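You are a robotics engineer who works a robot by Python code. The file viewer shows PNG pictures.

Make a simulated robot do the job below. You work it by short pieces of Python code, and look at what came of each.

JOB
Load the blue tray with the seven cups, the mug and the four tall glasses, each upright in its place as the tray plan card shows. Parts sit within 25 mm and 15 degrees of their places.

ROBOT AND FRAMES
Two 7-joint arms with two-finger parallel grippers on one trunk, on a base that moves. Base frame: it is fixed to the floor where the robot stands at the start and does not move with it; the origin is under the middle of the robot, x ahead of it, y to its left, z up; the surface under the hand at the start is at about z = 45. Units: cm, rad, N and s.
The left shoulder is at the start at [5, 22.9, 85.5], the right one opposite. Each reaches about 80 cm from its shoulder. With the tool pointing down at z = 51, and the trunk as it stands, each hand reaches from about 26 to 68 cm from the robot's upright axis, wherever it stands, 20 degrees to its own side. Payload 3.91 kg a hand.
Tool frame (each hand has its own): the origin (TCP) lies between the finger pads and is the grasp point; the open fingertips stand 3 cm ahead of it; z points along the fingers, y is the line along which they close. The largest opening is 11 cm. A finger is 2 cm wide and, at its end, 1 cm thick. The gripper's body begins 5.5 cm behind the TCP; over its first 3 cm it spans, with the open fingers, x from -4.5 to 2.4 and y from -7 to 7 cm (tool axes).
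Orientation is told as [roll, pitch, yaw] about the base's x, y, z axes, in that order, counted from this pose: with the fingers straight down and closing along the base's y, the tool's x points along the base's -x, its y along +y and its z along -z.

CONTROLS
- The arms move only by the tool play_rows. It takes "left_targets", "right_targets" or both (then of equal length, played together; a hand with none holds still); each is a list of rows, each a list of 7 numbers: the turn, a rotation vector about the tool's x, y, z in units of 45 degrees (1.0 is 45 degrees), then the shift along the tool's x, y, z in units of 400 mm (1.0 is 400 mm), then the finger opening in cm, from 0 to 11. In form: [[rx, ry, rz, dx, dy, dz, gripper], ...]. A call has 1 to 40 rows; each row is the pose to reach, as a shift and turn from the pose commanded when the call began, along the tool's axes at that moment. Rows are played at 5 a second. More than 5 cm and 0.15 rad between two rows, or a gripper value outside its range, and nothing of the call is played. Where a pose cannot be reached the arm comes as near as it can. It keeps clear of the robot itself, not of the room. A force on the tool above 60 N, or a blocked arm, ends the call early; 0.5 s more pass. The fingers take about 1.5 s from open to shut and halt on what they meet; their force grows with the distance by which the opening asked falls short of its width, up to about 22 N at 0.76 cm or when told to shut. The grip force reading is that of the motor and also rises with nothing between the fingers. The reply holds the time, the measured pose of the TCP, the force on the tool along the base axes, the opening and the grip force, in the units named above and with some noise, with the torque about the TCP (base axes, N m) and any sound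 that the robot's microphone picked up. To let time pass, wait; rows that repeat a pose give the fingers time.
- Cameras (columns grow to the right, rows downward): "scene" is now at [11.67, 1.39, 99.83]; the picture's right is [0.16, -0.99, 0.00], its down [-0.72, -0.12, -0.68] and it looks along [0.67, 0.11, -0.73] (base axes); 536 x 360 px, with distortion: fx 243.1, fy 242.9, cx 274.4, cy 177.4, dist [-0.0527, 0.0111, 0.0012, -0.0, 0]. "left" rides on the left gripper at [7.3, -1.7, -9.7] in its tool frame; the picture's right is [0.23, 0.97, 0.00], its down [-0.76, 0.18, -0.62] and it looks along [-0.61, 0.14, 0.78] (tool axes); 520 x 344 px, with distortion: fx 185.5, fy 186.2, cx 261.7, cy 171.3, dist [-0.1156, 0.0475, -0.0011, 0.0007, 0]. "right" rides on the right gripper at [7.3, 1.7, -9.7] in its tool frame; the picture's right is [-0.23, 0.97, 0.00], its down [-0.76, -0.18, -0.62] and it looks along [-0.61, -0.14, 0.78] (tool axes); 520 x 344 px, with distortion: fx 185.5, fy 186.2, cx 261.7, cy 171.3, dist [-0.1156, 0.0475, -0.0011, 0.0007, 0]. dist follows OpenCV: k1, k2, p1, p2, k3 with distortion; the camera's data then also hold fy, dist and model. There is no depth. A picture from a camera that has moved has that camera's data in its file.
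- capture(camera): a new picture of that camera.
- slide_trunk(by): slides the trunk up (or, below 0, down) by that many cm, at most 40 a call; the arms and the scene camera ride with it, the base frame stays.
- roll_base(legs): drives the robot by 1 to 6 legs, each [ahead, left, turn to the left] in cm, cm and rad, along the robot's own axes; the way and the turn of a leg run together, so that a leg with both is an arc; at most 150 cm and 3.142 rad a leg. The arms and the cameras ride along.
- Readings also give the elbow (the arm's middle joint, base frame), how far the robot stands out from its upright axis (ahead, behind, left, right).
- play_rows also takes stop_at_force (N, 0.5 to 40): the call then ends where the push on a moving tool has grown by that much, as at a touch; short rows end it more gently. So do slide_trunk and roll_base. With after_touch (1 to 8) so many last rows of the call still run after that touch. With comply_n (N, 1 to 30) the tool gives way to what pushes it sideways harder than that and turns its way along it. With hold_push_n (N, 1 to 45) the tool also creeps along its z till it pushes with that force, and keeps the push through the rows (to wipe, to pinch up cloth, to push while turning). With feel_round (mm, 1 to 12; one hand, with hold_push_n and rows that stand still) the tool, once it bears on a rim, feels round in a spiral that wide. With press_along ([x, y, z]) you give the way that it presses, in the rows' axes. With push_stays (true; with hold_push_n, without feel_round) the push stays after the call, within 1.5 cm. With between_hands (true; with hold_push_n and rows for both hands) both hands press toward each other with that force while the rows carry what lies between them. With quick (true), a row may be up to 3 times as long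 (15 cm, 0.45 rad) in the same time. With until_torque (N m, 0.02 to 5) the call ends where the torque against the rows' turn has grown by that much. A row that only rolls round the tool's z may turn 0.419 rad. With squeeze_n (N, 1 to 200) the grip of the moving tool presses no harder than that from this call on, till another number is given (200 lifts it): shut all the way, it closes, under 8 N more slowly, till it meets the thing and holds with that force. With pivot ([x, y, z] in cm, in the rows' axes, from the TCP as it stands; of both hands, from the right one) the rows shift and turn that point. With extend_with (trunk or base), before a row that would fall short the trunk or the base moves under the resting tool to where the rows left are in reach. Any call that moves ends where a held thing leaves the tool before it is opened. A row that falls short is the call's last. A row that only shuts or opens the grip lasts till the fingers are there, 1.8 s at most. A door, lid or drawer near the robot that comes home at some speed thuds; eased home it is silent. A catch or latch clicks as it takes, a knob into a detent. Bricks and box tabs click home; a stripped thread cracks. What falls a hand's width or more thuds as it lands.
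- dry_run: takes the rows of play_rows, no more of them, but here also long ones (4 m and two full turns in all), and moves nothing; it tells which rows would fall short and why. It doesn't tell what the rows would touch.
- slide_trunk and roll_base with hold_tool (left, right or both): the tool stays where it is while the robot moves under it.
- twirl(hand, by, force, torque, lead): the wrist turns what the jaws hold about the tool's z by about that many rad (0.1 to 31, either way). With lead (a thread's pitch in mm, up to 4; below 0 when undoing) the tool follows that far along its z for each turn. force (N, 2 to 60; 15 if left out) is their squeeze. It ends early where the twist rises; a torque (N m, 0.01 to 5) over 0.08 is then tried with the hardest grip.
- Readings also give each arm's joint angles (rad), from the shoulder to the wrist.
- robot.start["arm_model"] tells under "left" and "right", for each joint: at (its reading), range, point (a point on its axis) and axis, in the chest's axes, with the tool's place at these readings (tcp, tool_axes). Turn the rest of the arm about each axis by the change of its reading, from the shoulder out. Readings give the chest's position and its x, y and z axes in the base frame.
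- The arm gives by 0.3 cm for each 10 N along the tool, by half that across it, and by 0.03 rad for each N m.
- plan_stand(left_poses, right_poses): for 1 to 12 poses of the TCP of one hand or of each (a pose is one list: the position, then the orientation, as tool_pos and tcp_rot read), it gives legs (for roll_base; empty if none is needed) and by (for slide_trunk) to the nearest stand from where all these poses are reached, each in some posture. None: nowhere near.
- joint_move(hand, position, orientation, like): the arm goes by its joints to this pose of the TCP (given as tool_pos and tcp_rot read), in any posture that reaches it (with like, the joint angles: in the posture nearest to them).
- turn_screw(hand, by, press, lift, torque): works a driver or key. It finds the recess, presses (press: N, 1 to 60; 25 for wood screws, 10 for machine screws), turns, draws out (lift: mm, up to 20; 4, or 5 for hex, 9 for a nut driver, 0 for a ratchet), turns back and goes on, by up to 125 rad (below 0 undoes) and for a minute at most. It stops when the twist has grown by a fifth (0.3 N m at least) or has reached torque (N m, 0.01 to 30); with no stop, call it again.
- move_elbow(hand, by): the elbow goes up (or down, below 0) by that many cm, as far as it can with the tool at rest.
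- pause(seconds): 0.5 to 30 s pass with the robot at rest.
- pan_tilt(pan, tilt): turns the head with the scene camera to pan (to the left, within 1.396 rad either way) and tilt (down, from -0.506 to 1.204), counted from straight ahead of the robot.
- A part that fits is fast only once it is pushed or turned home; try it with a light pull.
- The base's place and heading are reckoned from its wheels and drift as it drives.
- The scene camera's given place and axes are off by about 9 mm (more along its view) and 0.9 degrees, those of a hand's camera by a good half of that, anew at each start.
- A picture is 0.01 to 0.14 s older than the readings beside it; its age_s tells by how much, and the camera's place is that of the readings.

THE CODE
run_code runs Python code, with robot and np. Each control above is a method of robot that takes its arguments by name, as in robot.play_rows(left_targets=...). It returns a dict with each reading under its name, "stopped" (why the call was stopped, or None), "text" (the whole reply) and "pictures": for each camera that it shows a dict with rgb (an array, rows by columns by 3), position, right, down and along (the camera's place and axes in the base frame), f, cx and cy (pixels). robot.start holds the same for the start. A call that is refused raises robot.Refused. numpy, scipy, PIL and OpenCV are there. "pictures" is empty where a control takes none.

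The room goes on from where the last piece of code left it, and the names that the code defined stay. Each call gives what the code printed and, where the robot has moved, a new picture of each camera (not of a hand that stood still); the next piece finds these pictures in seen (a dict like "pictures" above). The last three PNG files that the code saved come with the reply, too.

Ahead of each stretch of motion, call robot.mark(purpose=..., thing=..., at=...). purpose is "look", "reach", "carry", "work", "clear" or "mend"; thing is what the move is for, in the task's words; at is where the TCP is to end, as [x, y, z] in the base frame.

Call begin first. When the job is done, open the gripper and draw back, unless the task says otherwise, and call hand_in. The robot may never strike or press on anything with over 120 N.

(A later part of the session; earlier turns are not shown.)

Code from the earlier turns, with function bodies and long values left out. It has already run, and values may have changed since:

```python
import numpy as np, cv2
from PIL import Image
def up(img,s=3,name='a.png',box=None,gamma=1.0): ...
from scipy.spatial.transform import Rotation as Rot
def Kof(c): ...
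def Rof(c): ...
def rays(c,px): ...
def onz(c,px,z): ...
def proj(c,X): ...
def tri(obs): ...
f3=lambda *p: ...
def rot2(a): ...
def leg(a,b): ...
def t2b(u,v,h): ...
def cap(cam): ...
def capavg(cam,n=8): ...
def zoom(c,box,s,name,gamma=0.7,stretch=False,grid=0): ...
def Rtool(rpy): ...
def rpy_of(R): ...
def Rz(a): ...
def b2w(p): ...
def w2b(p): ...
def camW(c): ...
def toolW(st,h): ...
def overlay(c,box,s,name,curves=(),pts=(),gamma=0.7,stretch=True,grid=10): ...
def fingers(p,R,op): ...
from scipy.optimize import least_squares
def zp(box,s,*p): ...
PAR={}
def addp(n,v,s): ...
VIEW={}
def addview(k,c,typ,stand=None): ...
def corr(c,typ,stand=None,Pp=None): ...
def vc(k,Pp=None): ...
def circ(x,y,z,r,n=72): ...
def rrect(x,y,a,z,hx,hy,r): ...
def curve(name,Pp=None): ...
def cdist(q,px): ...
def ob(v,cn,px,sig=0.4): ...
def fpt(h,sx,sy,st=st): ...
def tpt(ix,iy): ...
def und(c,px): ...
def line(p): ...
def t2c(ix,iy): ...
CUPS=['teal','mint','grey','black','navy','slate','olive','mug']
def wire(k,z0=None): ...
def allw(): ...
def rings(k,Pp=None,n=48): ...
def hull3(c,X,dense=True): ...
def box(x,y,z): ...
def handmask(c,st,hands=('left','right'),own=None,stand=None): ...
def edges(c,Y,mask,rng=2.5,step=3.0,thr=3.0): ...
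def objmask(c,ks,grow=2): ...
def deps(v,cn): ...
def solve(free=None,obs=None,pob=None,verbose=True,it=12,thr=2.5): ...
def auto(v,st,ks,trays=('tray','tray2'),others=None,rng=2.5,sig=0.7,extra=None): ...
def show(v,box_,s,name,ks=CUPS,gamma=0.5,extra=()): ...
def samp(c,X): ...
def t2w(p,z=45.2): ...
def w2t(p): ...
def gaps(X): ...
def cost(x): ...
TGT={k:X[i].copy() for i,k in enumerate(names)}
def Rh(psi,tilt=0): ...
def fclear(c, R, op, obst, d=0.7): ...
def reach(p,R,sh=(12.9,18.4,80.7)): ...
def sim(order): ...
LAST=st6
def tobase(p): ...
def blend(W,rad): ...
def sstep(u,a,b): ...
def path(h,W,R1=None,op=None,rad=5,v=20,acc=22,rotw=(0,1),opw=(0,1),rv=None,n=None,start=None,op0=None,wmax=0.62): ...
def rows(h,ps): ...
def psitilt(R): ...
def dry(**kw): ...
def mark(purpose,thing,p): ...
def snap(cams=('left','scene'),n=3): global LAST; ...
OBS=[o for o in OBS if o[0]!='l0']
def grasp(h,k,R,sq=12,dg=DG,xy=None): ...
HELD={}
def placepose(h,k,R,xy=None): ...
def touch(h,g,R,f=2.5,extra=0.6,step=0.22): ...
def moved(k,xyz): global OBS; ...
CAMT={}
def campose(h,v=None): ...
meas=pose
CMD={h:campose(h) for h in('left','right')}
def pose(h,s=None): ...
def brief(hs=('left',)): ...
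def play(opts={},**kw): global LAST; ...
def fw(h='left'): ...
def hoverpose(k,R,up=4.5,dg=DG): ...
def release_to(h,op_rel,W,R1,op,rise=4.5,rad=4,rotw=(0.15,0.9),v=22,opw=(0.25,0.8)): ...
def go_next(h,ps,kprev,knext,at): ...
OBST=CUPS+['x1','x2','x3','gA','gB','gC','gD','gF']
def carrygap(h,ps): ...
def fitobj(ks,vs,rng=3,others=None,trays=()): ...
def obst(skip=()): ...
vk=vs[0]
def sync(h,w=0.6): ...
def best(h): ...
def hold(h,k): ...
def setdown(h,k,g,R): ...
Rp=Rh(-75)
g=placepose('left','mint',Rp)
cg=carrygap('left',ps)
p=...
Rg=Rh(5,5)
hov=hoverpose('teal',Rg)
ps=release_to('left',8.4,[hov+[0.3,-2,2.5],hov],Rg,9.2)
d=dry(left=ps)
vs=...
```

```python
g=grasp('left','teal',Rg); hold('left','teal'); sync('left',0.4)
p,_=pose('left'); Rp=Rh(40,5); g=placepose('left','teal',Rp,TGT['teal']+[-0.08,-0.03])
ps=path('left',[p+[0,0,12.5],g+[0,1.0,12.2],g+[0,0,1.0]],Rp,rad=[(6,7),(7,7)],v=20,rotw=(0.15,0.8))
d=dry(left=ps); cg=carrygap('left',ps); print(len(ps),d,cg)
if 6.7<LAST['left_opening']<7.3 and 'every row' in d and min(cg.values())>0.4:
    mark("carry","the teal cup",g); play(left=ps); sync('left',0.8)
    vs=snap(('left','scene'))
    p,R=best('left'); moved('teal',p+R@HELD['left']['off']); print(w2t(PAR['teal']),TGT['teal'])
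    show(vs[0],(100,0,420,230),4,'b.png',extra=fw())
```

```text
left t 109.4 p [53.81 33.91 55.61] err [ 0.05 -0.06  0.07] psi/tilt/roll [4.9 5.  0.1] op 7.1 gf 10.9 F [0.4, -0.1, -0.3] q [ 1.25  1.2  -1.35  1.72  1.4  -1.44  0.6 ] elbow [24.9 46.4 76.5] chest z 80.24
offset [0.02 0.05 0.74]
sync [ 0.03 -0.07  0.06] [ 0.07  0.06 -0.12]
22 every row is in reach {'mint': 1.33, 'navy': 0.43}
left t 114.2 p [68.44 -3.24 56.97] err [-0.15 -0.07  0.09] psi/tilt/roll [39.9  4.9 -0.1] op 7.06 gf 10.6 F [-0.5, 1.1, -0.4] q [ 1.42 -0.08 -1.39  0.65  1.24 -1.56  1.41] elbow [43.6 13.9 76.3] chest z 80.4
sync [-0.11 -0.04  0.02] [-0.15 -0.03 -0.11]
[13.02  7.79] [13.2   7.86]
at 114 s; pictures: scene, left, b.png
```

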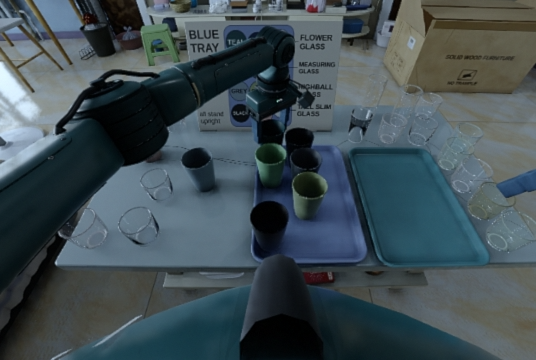

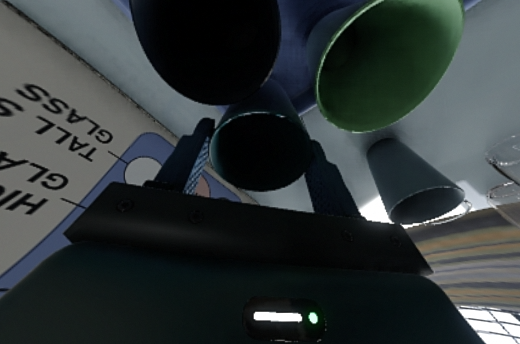

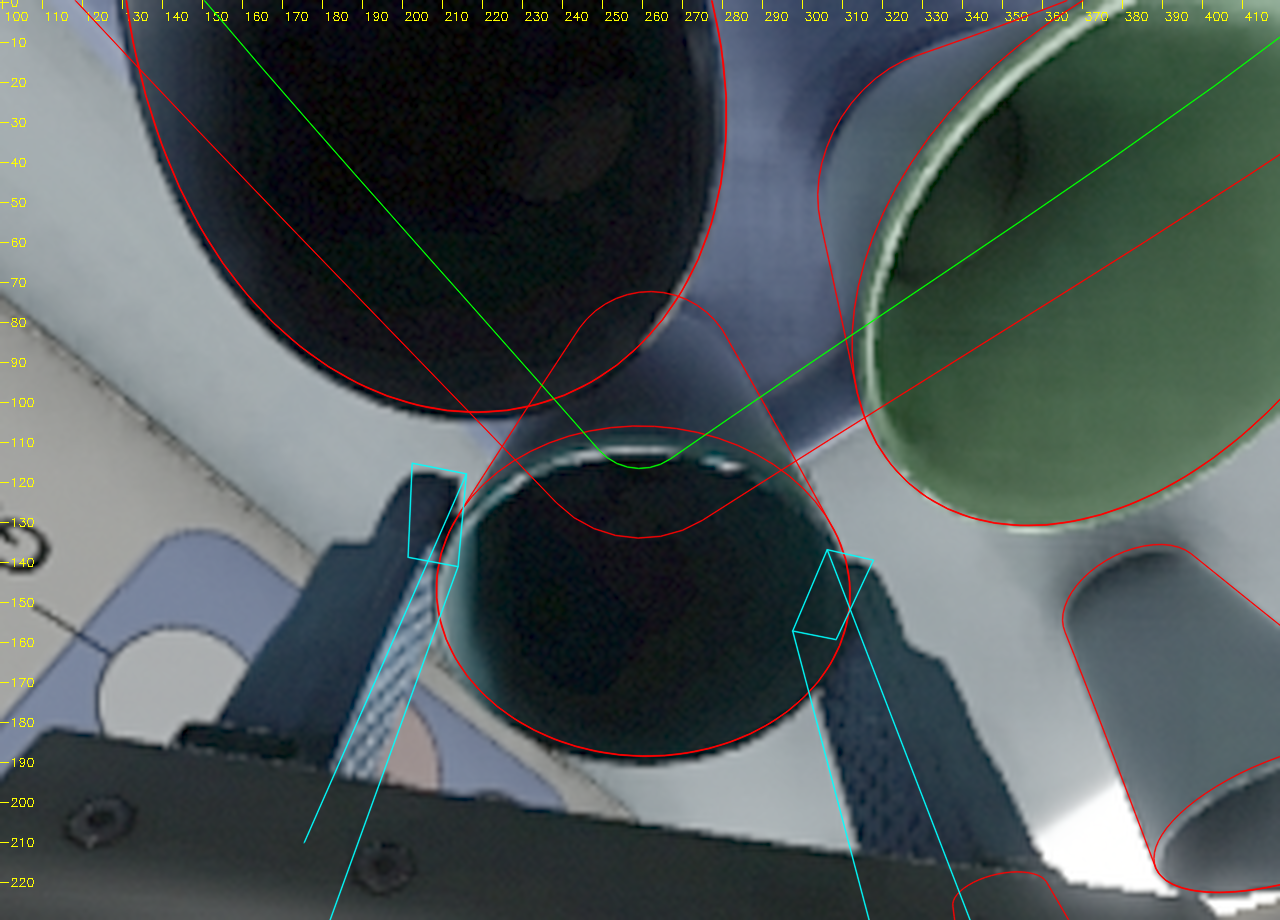

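```python
g[:2]=CMD['left'][0][:2]
setdown('left','teal',g,Rp); PAR['teal'][2]=55.25
print([(a,fclear(t2w(TGT['grey'],55.25)[0],Rh(a,0),7.9,obst(['grey']))) for a in(30,35,40,45,50)])
Rg=Rh(35,0); hov=hoverpose('grey',Rg)
ps=release_to('left',8.0,[hov+[0.6,-1.5,2.2],hov],Rg,9.0)
d=dry(left=ps); print(len(ps),d)
if 'every row' in d and abs(meas('left')[0][2]-g[2])<0.45:
    go_next('left',ps,"the teal cup","the grey cup",hov-[0,0,4.5]); sync('left')
    vs=snap(('left','scene','right'))
    show(vs[0],(0,0,520,230),3,'a.png',extra=fw()); show(vs[1],(140,80,380,280),5,'b.png');show(vs[2],(260,30,500,200),5,'c.png')
```

```text
left t 115.8 p [68.5  -3.14 55.94] err [-0.01  0.06  0.07] psi/tilt/roll [39.9  4.9 -0.1] op 7.06 gf 10.7 F [-0.3, -0.3, 0.3] q [ 1.41 -0.09 -1.39  0.62  1.23 -1.54  1.4 ] elbow [43.1 13.3 75.8] chest z 80.4
STOPPED stopped in row 6 (left hand): the force on the tool changed by as much as was asked; the commanded pose now li
teal on tray [13.11  7.85] aim [13.2   7.86] rim z 55.157015771777914
[(30, (0.66, 'olive')), (35, (1.04, 'olive')), (40, (1.45, 'olive')), (45, (1.5, 'mint')), (50, (1.1, 'mint'))]
14 every row is in reach
left t 116.7 p [68.5  -3.14 55.94] err [-0.01  0.06  0.07] psi/tilt/roll [39.9  4.9  0. ] op 7.94 gf 0.0 F [-0.2, -0.6, 0.2] q [ 1.41 -0.09 -1.39  0.62  1.23 -1.54  1.4 ] elbow [43.1 13.3 75.8] chest z 80.4
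left t 119.7 p [59.24 13.54 60.19] err [ 0.07 -0.02  0.08] psi/tilt/roll [35.  -0.1  0.1] op 8.93 gf 0.1 F [0.3, -0.6, 0.4] q [ 1.33  0.61 -1.25  1.53  1.36 -1.73  1.47] elbow [38.8 34.8 74.5] chest z 80.44
sync [ 0.07 -0.04 -0.03] [0.02 0.1  0.03]
at 120 s; pictures: scene, left, a.png, b.png, c.png
```

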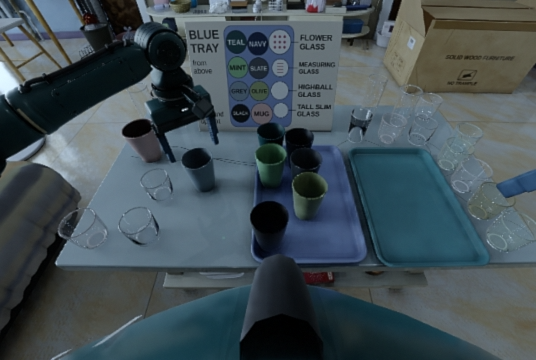

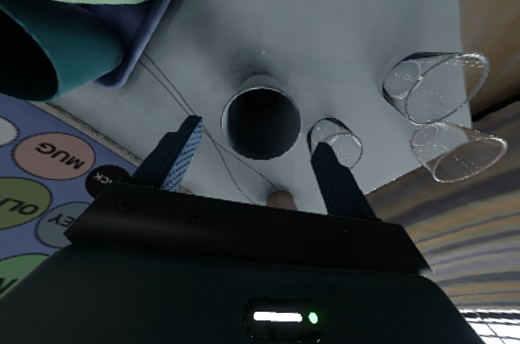

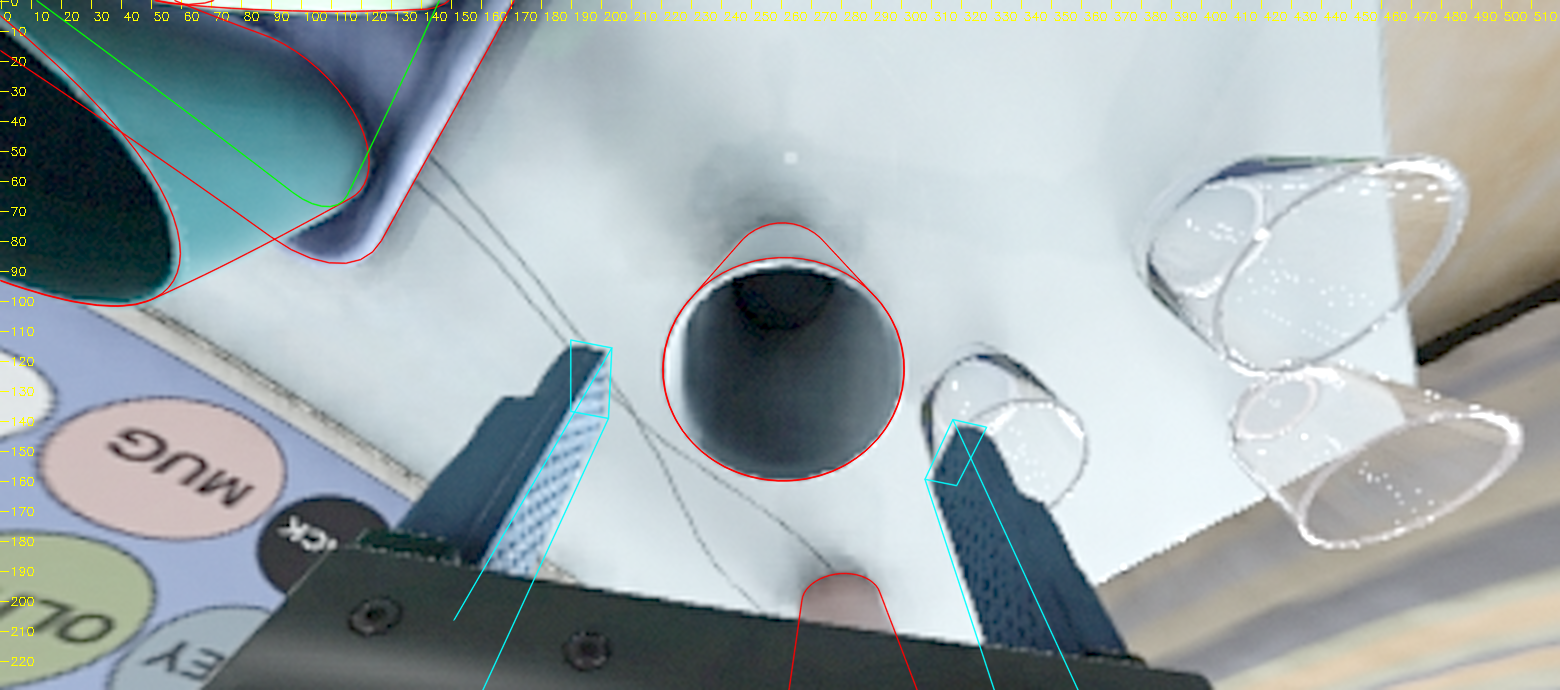

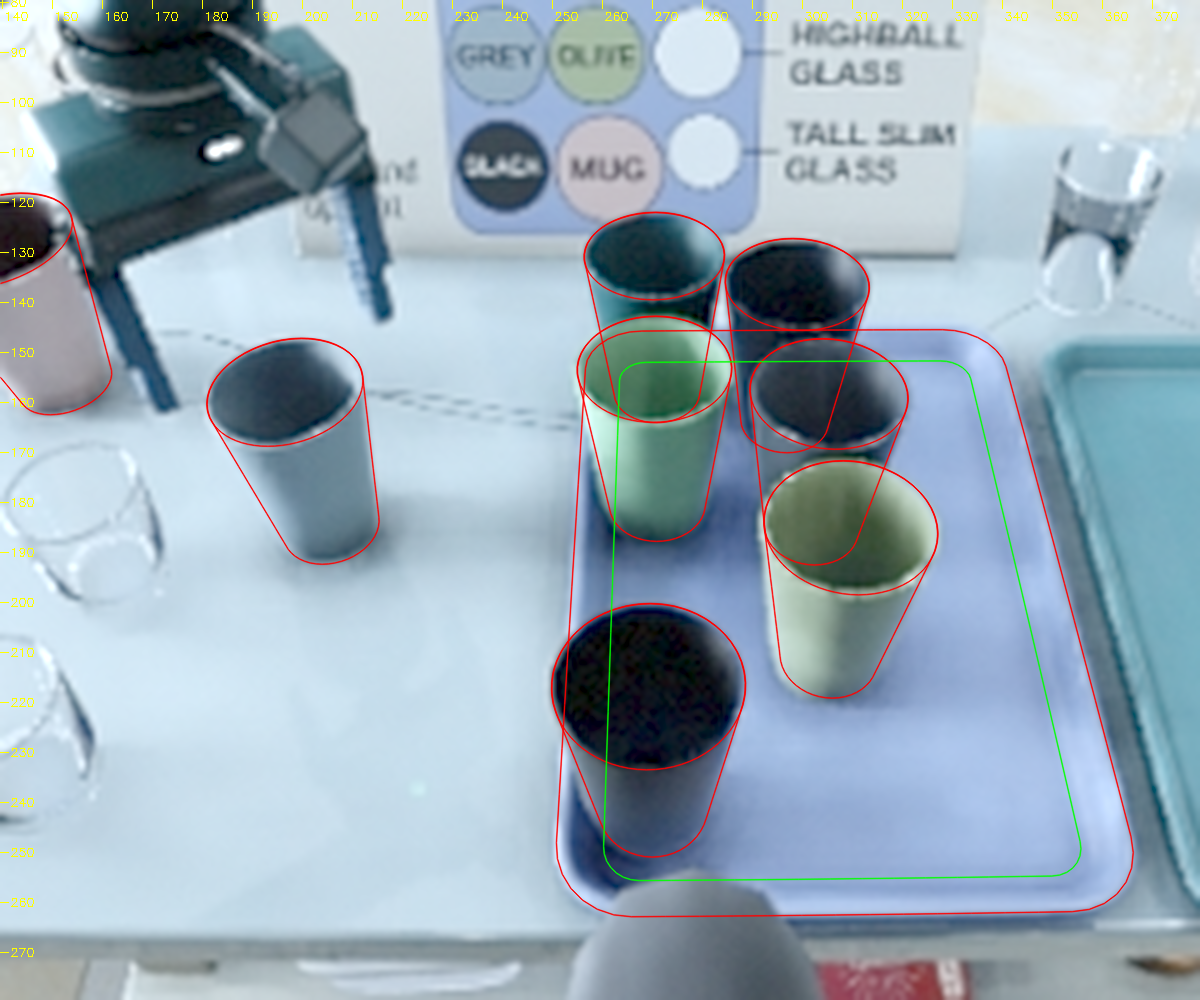

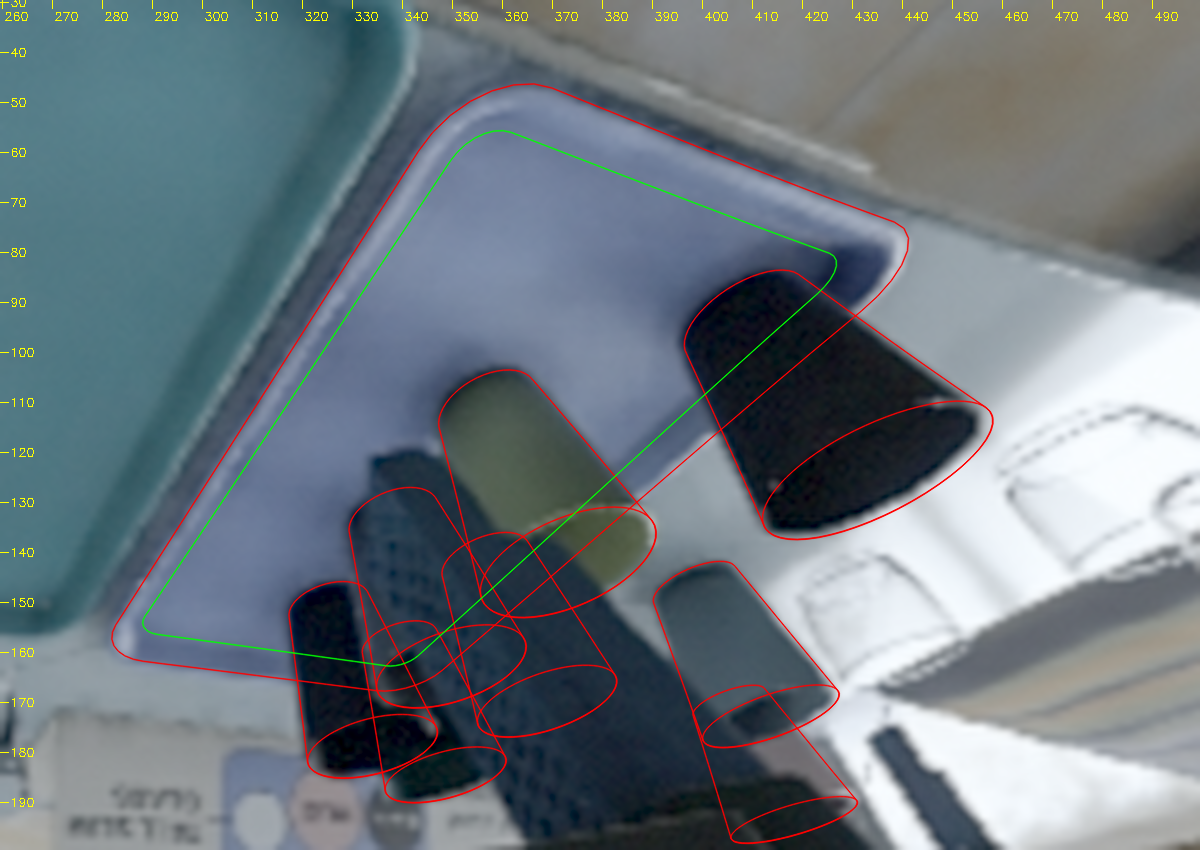

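```python
g=grasp('left','grey',Rg); hold('left','grey'); sync('left',0.4)
p,_=pose('left'); Rp=Rh(43,0); g=placepose('left','grey',Rp,TGT['grey']+[-0.08,-0.03])
ps=path('left',[p+[0,0,5.5],[g[0],6,g[2]+5.3],g+[0,0,5.2],g+[0,0,1.0]],Rp,rad=[(3,4),4,(4,2.5)],v=16,rotw=(0.1,0.6))
d=dry(left=ps); cg=carrygap('left',ps); print(len(ps),d,cg,[fclear(p_+R_@HELD['left']['off'],R_,7.1,obst(['grey']))[0] for p_,R_,_ in ps])
if 6.7<LAST['left_opening']<7.3 and 'every row' in d and min(cg.values())>0.4:
    mark("carry","the grey cup",g); play(left=ps); sync('left',0.8)
    vs=snap(('left','scene'))
    p,R=best('left'); moved('grey',p+R@HELD['left']['off']); print(w2t(PAR['grey']),TGT['grey'])
    show(vs[0],(100,0,420,230),4,'b.png',extra=fw())
```

```text
left t 122.4 p [59.17 13.63 55.61] err [ 0.    0.07 -0.  ] psi/tilt/roll [35.1 -0.1  0.1] op 6.96 gf 10.0 F [0.1, -0.5, 0.8] q [ 1.26  0.62 -1.3   1.51  1.32 -1.64  1.46] elbow [38.1 35.1 73.1] chest z 80.72
offset [ 0.06 -0.06  0.71]
sync [0.02 0.12 0.02] [0.06 0.09 0.07]
14 every row is in reach {'mint': 1.49, 'black': 1.5, 'olive': 1.17} [9, 9, 9, 9, 9, 9, 9, 9, 9, 9, 9, 1.67, 1.67, 1.67]
left t 125.6 p [51.79 -3.28 56.76] err [-0.17  0.03 -0.17] psi/tilt/roll [42.7  0.3  0. ] op 6.96 gf 10.0 F [0.1, -0.4, -0.5] q [ 1.32  0.28 -1.41  1.62  1.33 -1.68  2.05] elbow [42.5 24.8 73.3] chest z 80.38
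sync [-0.01  0.   -0.19] [ 0.17 -0.17 -0.34]
[-3.59  7.83] [-3.51  7.85]
at 126 s; pictures: scene, left, b.png
```

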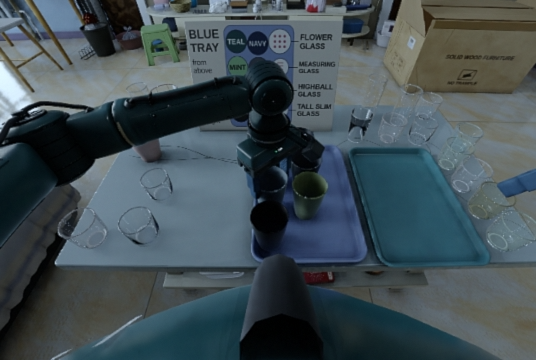

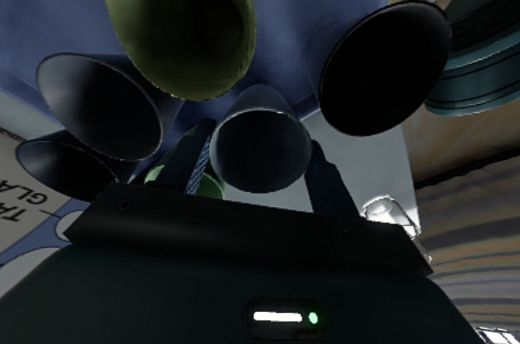

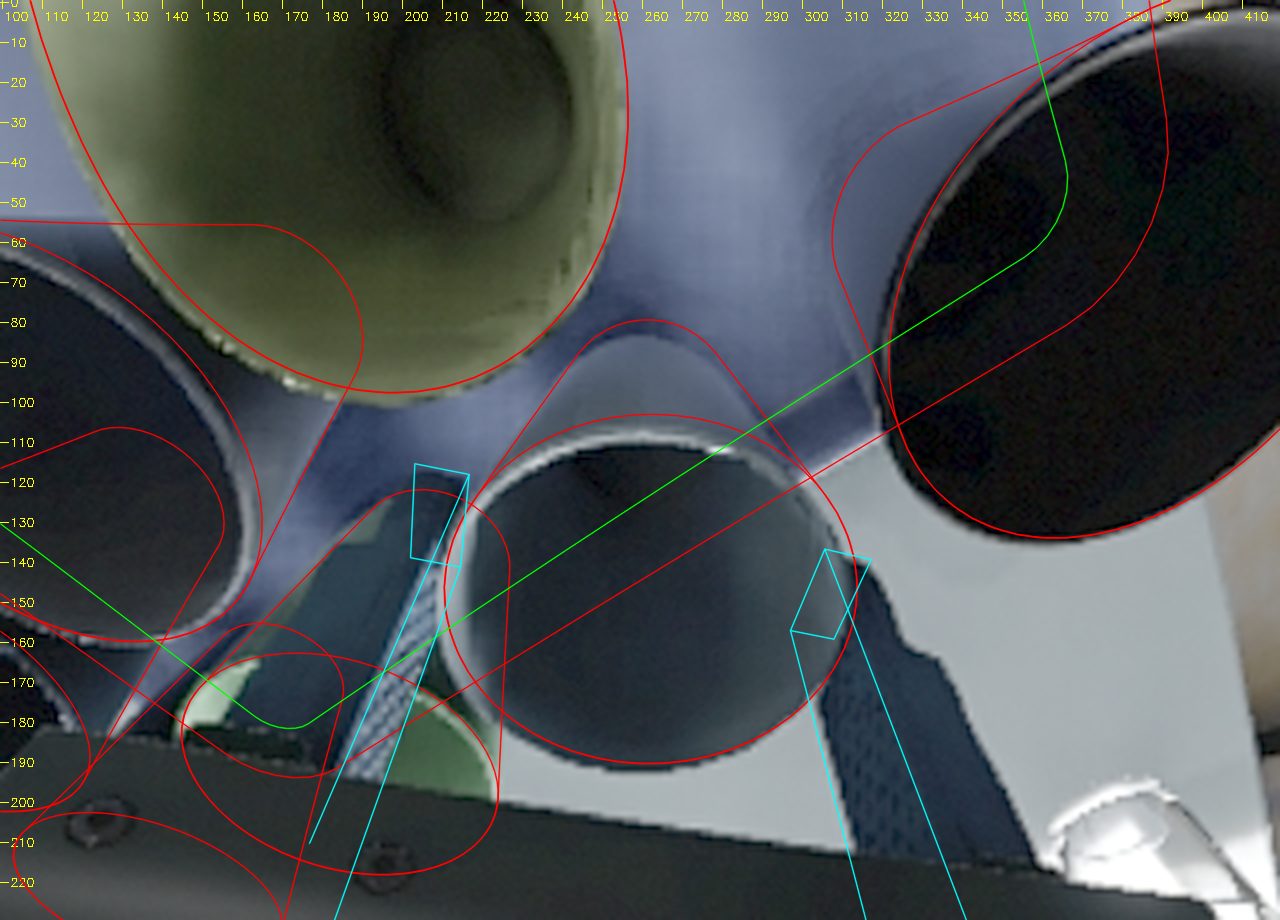

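```python
setdown('left','grey',g,Rp); PAR['grey'][2]=55.25
def handle(a,o=None):
    o=PAR['mug'] if o is None else o; d=np.array([np.cos(np.radians(a)),np.sin(np.radians(a))])
    return np.array([[*(o[:2]+d*r_),o[2]-z] for r_,z in[(4,1.2),(5.5,1.2),(6.8,2.3),(7,4),(6.2,6.2),(4.5,8),(3,8.3)]])
hs=[(handle(a),c) for a,c in[(-20,(255,0,255)),(0,(0,255,255)),(20,(0,255,0))]]
a=show('l0',(30,135,110,200),9,None,ks=['mug'],extra=hs); b=show('s3',(250,65,330,130),9,None,ks=['mug'],extra=hs); c=show('s0',(370,120,450,185),9,None,ks=['mug'],extra=hs); d=show('r0',(210,170,290,235),9,None,ks=['mug'],extra=hs)
Image.fromarray(np.vstack([np.hstack([a,b]),np.hstack([c,d])])).save('a.png')
```

```text
left t 127.3 p [51.86 -3.2  55.92] err [-0.1   0.11  0.01] psi/tilt/roll [43.1  0.3  0.2] op 6.95 gf 10.8 F [-0.5, -0.3, -0.5] q [ 1.32  0.28 -1.43  1.61  1.33 -1.65  2.06] elbow [42.1 25.2 73.2] chest z 80.38
STOPPED stopped in row 5 (left hand): the force on the tool changed by as much as was asked; the commanded pose now li
grey on tray [-3.59  7.87] aim [-3.51  7.85] rim z 55.198329876118656
at 127 s; pictures: scene, left, a.png
```

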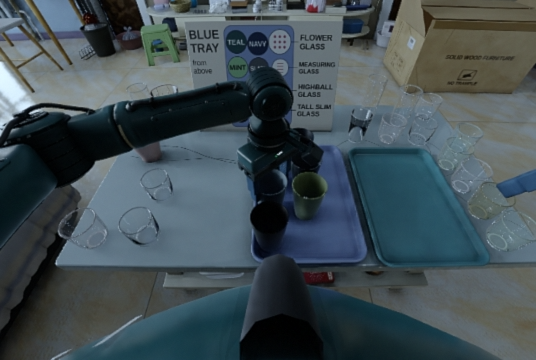

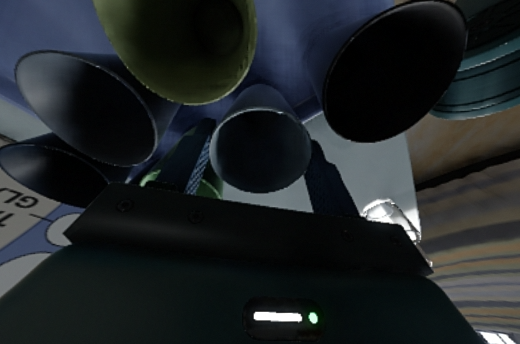

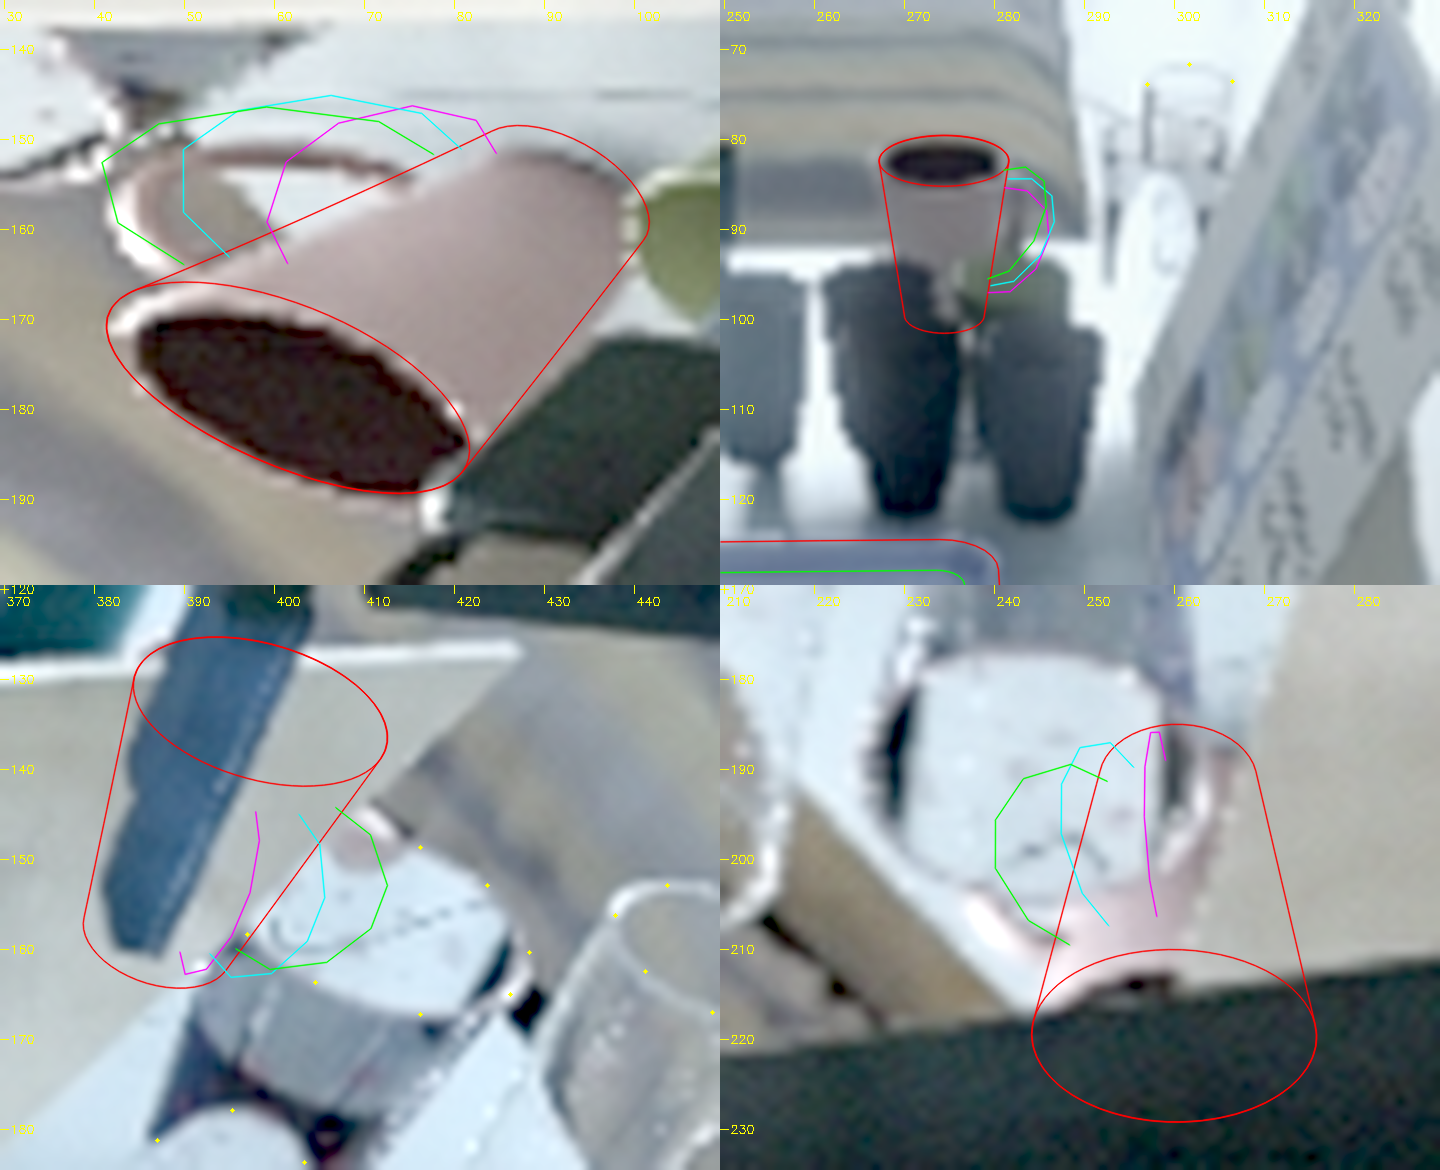

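```python
Rg=Rh(13,0); hov=hoverpose('mug',Rg)
ps=release_to('left',8.0,[hov+[-1,-2,2.2],hov],Rg,10.3)
d=dry(left=ps); print(len(ps),d)
if 'every row' in d:
    go_next('left',ps,"the grey cup","the mug",hov-[0,0,4.5]); sync('left')
    vs=snap(('left','scene','right'))
    show(vs[0],(100,0,420,230),4.5,'a.png',extra=fw()+[(handle(23),(0,255,0))],gamma=0.7); show(vs[1],(140,80,380,280),5,'b.png');show(vs[2],(260,30,500,200),5,'c.png')
```

```text
19 every row is in reach
left t 127.8 p [51.86 -3.2  55.91] err [-0.1   0.11  0.  ] psi/tilt/roll [43.1  0.3  0.2] op 8.07 gf 0.0 F [-0.5, -0.3, -0.4] q [ 1.32  0.28 -1.43  1.61  1.33 -1.65  2.06] elbow [42.1 25.2 73.2] chest z 80.38
left t 131.8 p [69.82 31.42 60.66] err [-0.09  0.12  0.04] psi/tilt/roll [12.8 -0.1 -0.3] op 10.29 gf 0.0 F [0.3, -0.3, 0.9] q [ 1.47  0.56 -1.32  0.7   1.36 -1.63  0.35] elbow [40.  33.  78.1] chest z 80.66
sync [-0.08  0.11 -0.02] [-0.24 -0.03 -0.19]
at 132 s; pictures: scene, left, a.png, b.png, c.png
```

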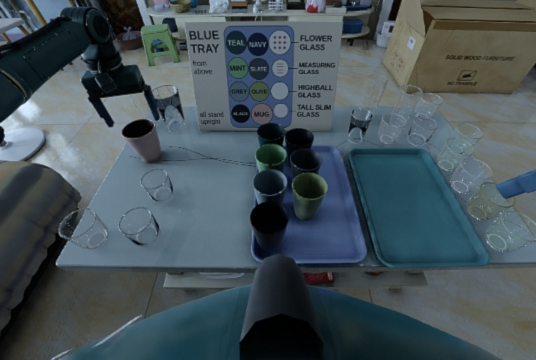

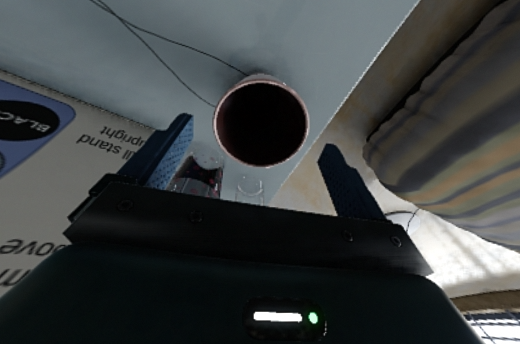

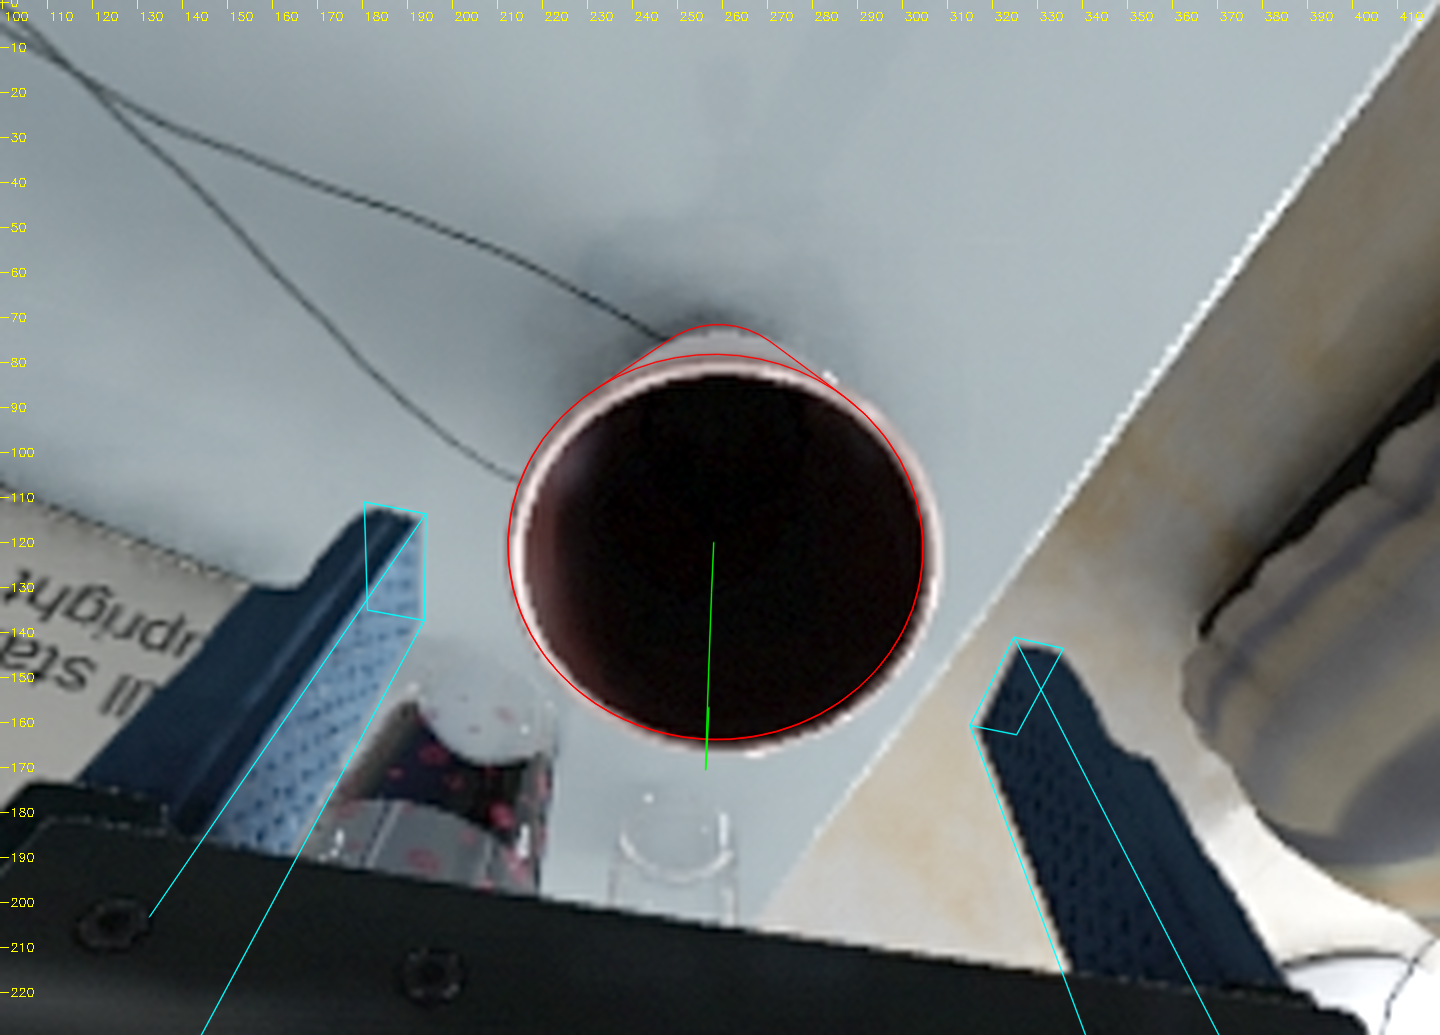

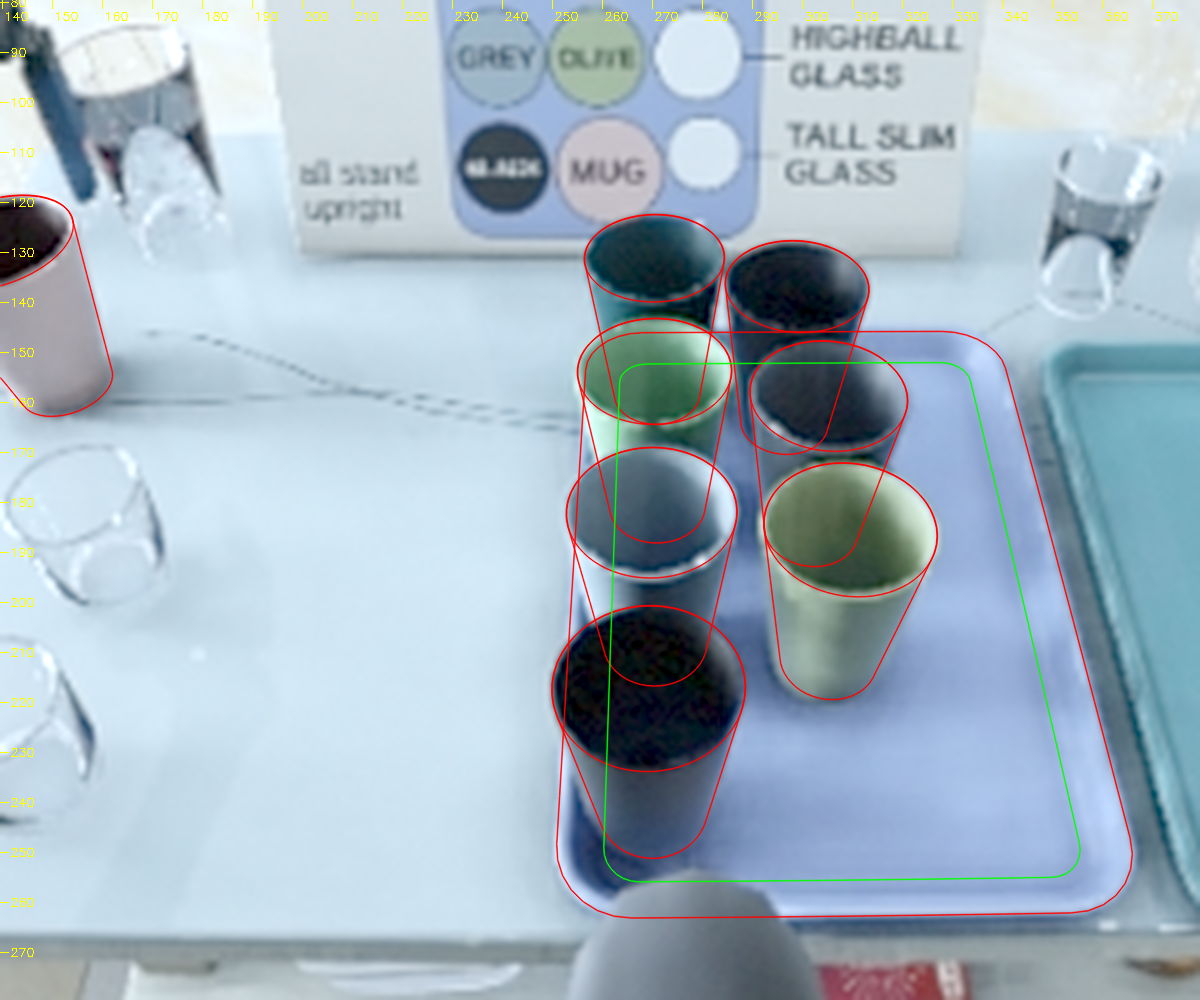

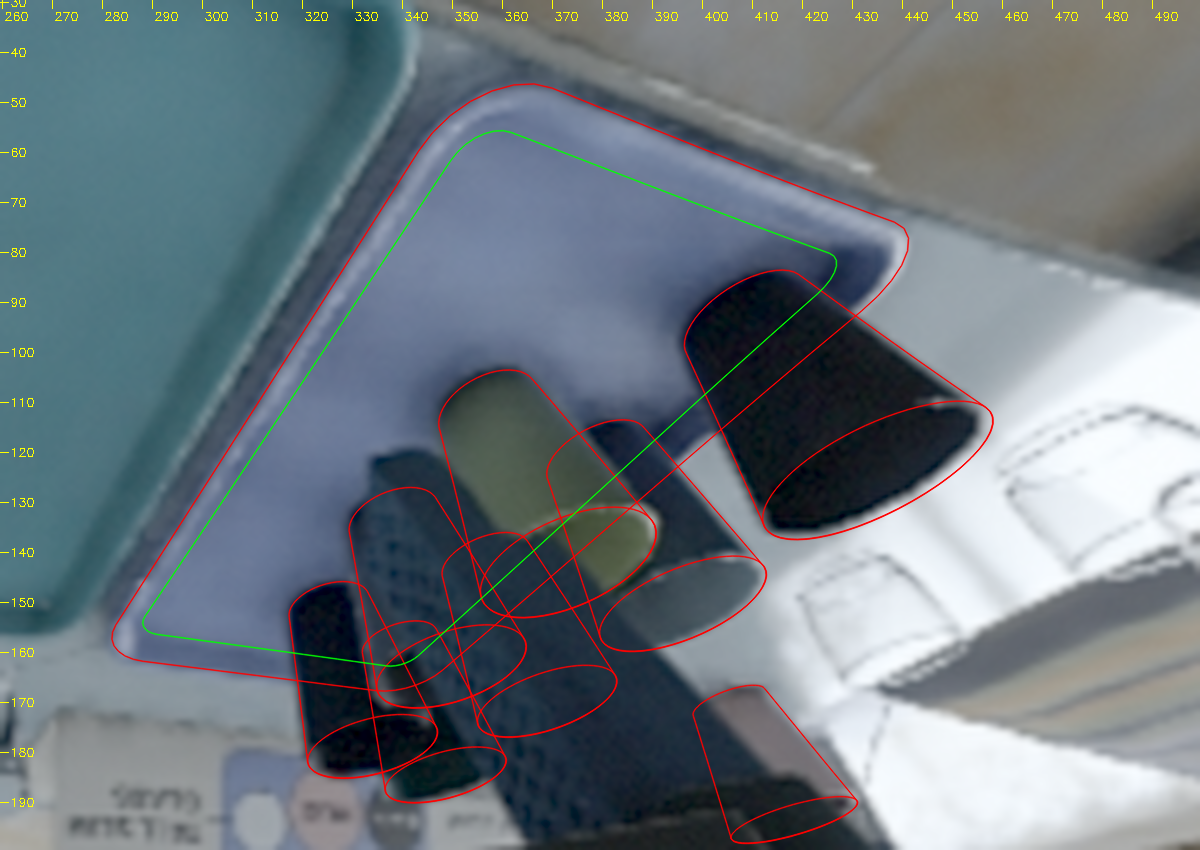

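```python
ob(vs[0],'rim:mug',zp((100,0),4.5,508,555,562,424,720,359,860,403,944,550,882,698,720,752,588,700),0.5)
ob('s6','rim:mug',zp((70,70),5,262,318,310,347,370,333,422,285),0.4)
solve(['mug'],[o for o in OBS if o[1].endswith(':mug')],[],it=6)
for k in CUPS[:7]: PAR[k][3]=3.53
g=grasp('left','mug',Rg,sq=18); hold('left','mug'); sync('left',0.4)
p,_=pose('left'); Rp=Rh(-135,0); g=placepose('left','mug',Rp,[-12.85,-0.6])
print([(a,fclear(t2w([-12.85,-0.6],55.6)[0],Rh(a,0),9.2,obst(['mug']))) for a in(-145,-140,-135,-130,-125)])
ps=path('left',[p+[0,0,6],[58,14,p[2]+13],g+[-0.3,-0.5,12.7],g+[0,0,1.0]],Rp,rad=[(4,6),8,(5,6)],v=18,rotw=(0.05,0.85),wmax=0.7)
d=dry(left=ps); cg=carrygap('left',ps); print(len(ps),d,cg)
```

```text
rms 1.2132375895825929
mug [69.953, 31.358, 55.373, 4.063, 2.637] +- [0.02, 0.02, 0.04, 0.02, 0.02]
  big l23 rim:mug 5.168393573538715
left t 134.4 p [69.99 31.47 56.27] err [0.04 0.12 0.2 ] psi/tilt/roll [13.3  0.1 -0.2] op 8.42 gf 16.6 F [-0.5, -1.0, 0.0] q [ 1.39  0.54 -1.31  0.67  1.35 -1.55  0.34] elbow [40.  32.7 76.2] chest z 80.66
offset [ 0.01 -0.07  0.8 ]
sync [-0.01  0.11  0.15] [-0.15 -0.1   0.25]
[(-145, (1.04, 'black')), (-140, (1.51, 'black')), (-135, (1.66, 'olive')), (-130, (1.18, 'olive')), (-125, (0.71, 'olive'))]
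31 every row is in reach {'black': 1.15, 'olive': 0.89}
at 134 s; pictures: scene, left
```

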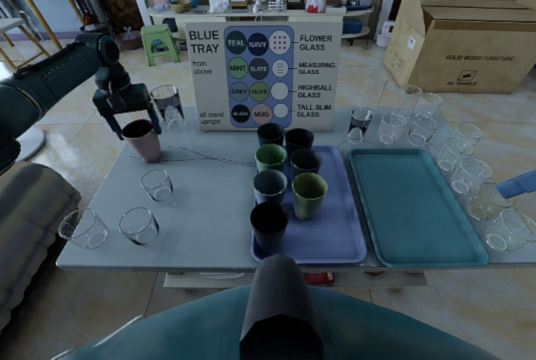

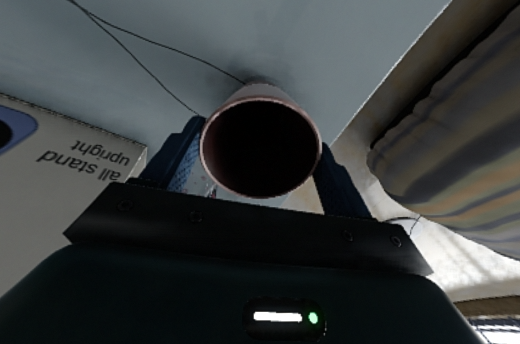

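```python
vs=snap(('left',)); PAR['mug'][3]=4.23
def toolcam(h,v):
    c=dict(VIEW[v]['c']); c['position']=CAMT[h][0].copy(); c['right'],c['down'],c['along']=CAMT[h][1]; return corr(c,h)
def rimtool(off,r_,up): 
    a=np.cross([0,1,0],up); a/=np.linalg.norm(a); b_=np.cross(up,a); t=np.linspace(0,2*np.pi,97)[:,None]; return off+r_*(np.cos(t)*a+np.sin(t)*b_)
def fithand(h,v,px,r_,up,x0=(0,0,.7)):
    c=toolcam(h,v); s=least_squares(lambda x:np.r_[cdist(proj(c,rimtool(x,r_,up)),px),x[1]/0.05],x0,loss='soft_l1'); return s.x,s.fun
c=toolcam('left',vs[0]); up_=pose('left')[1].T@[0,0,1.]
overlay(c,(170,60,350,220),7,'a.png',[rimtool(HELD['left']['off'],4.23,up_)],gamma=0.7);
```

```text
at 134 s; pictures: a.png
```

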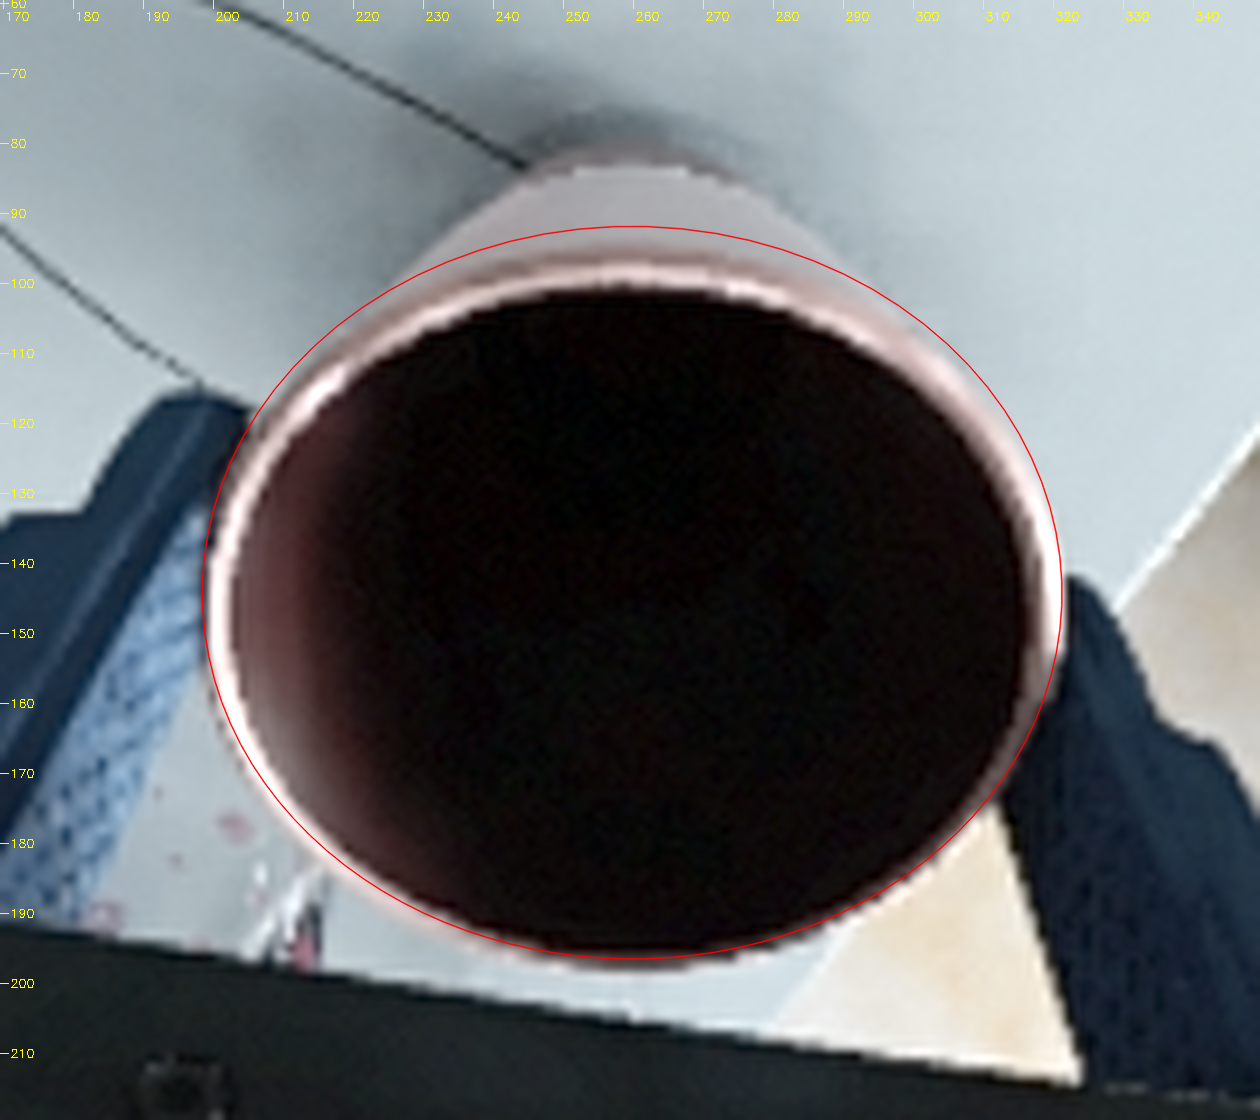

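```python
x,e=fithand('left',vs[0],zp((170,60),7,203,600,300,365,450,280,630,245,800,278,960,385,1064,600,1010,790,850,920,630,972,420,930,270,815),4.23,up_); print(x,e)
HELD['left']['off']=np.array([x[0],0,x[2]])
Rp=Rh(-137,0); g=placepose('left','mug',Rp,[-12.85,-0.6])
ps=path('left',[p+[0,0,6],[58,14,p[2]+13],g+[-0.3,-0.5,12.7],g+[0,0,1.0]],Rp,rad=[(4,6),8,(5,6)],v=18,rotw=(0.05,0.85),wmax=0.7)
d=dry(left=ps); cg=carrygap('left',ps); print(len(ps),d,cg)
if 'every row' in d and min(cg.values())>0.4:
    mark("carry","the mug",g); play(left=ps); sync('left',0.8)
    vs=snap(('left','scene','right'))
    p,R=best('left'); moved('mug',p+R@HELD['left']['off']); print(w2t(PAR['mug']),TGT['mug'])
    show(vs[0],(100,0,420,230),4,'a.png',extra=fw()); show(vs[2],(260,0,500,200),5,'c.png')
```

```text
[-0.11  0.    0.64] [-0.77  0.98 -0.14  0.2  -0.2  -0.75  0.49  0.59 -0.46 -0.36  0.14  0.24  0.01]
31 every row is in reach {'black': 1.03, 'olive': 0.77}
left t 140.9 p [ 42.73 -12.11  57.33] err [-0.11 -0.29 -0.14] psi/tilt/roll [-136.7   -0.    -0.2] op 8.42 gf 17.1 F [-0.4, 0.1, -0.9] q [ 1.5   0.05 -1.61  1.72  1.5  -1.54 -0.72] elbow [43.9 18.1 77.5] chest z 79.75
sync [-0.1  -0.16 -0.13] [0.14 0.13 0.38]
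[-12.95  -0.75] [-12.81  -0.5 ]
at 141 s; pictures: scene, left, a.png, c.png
```

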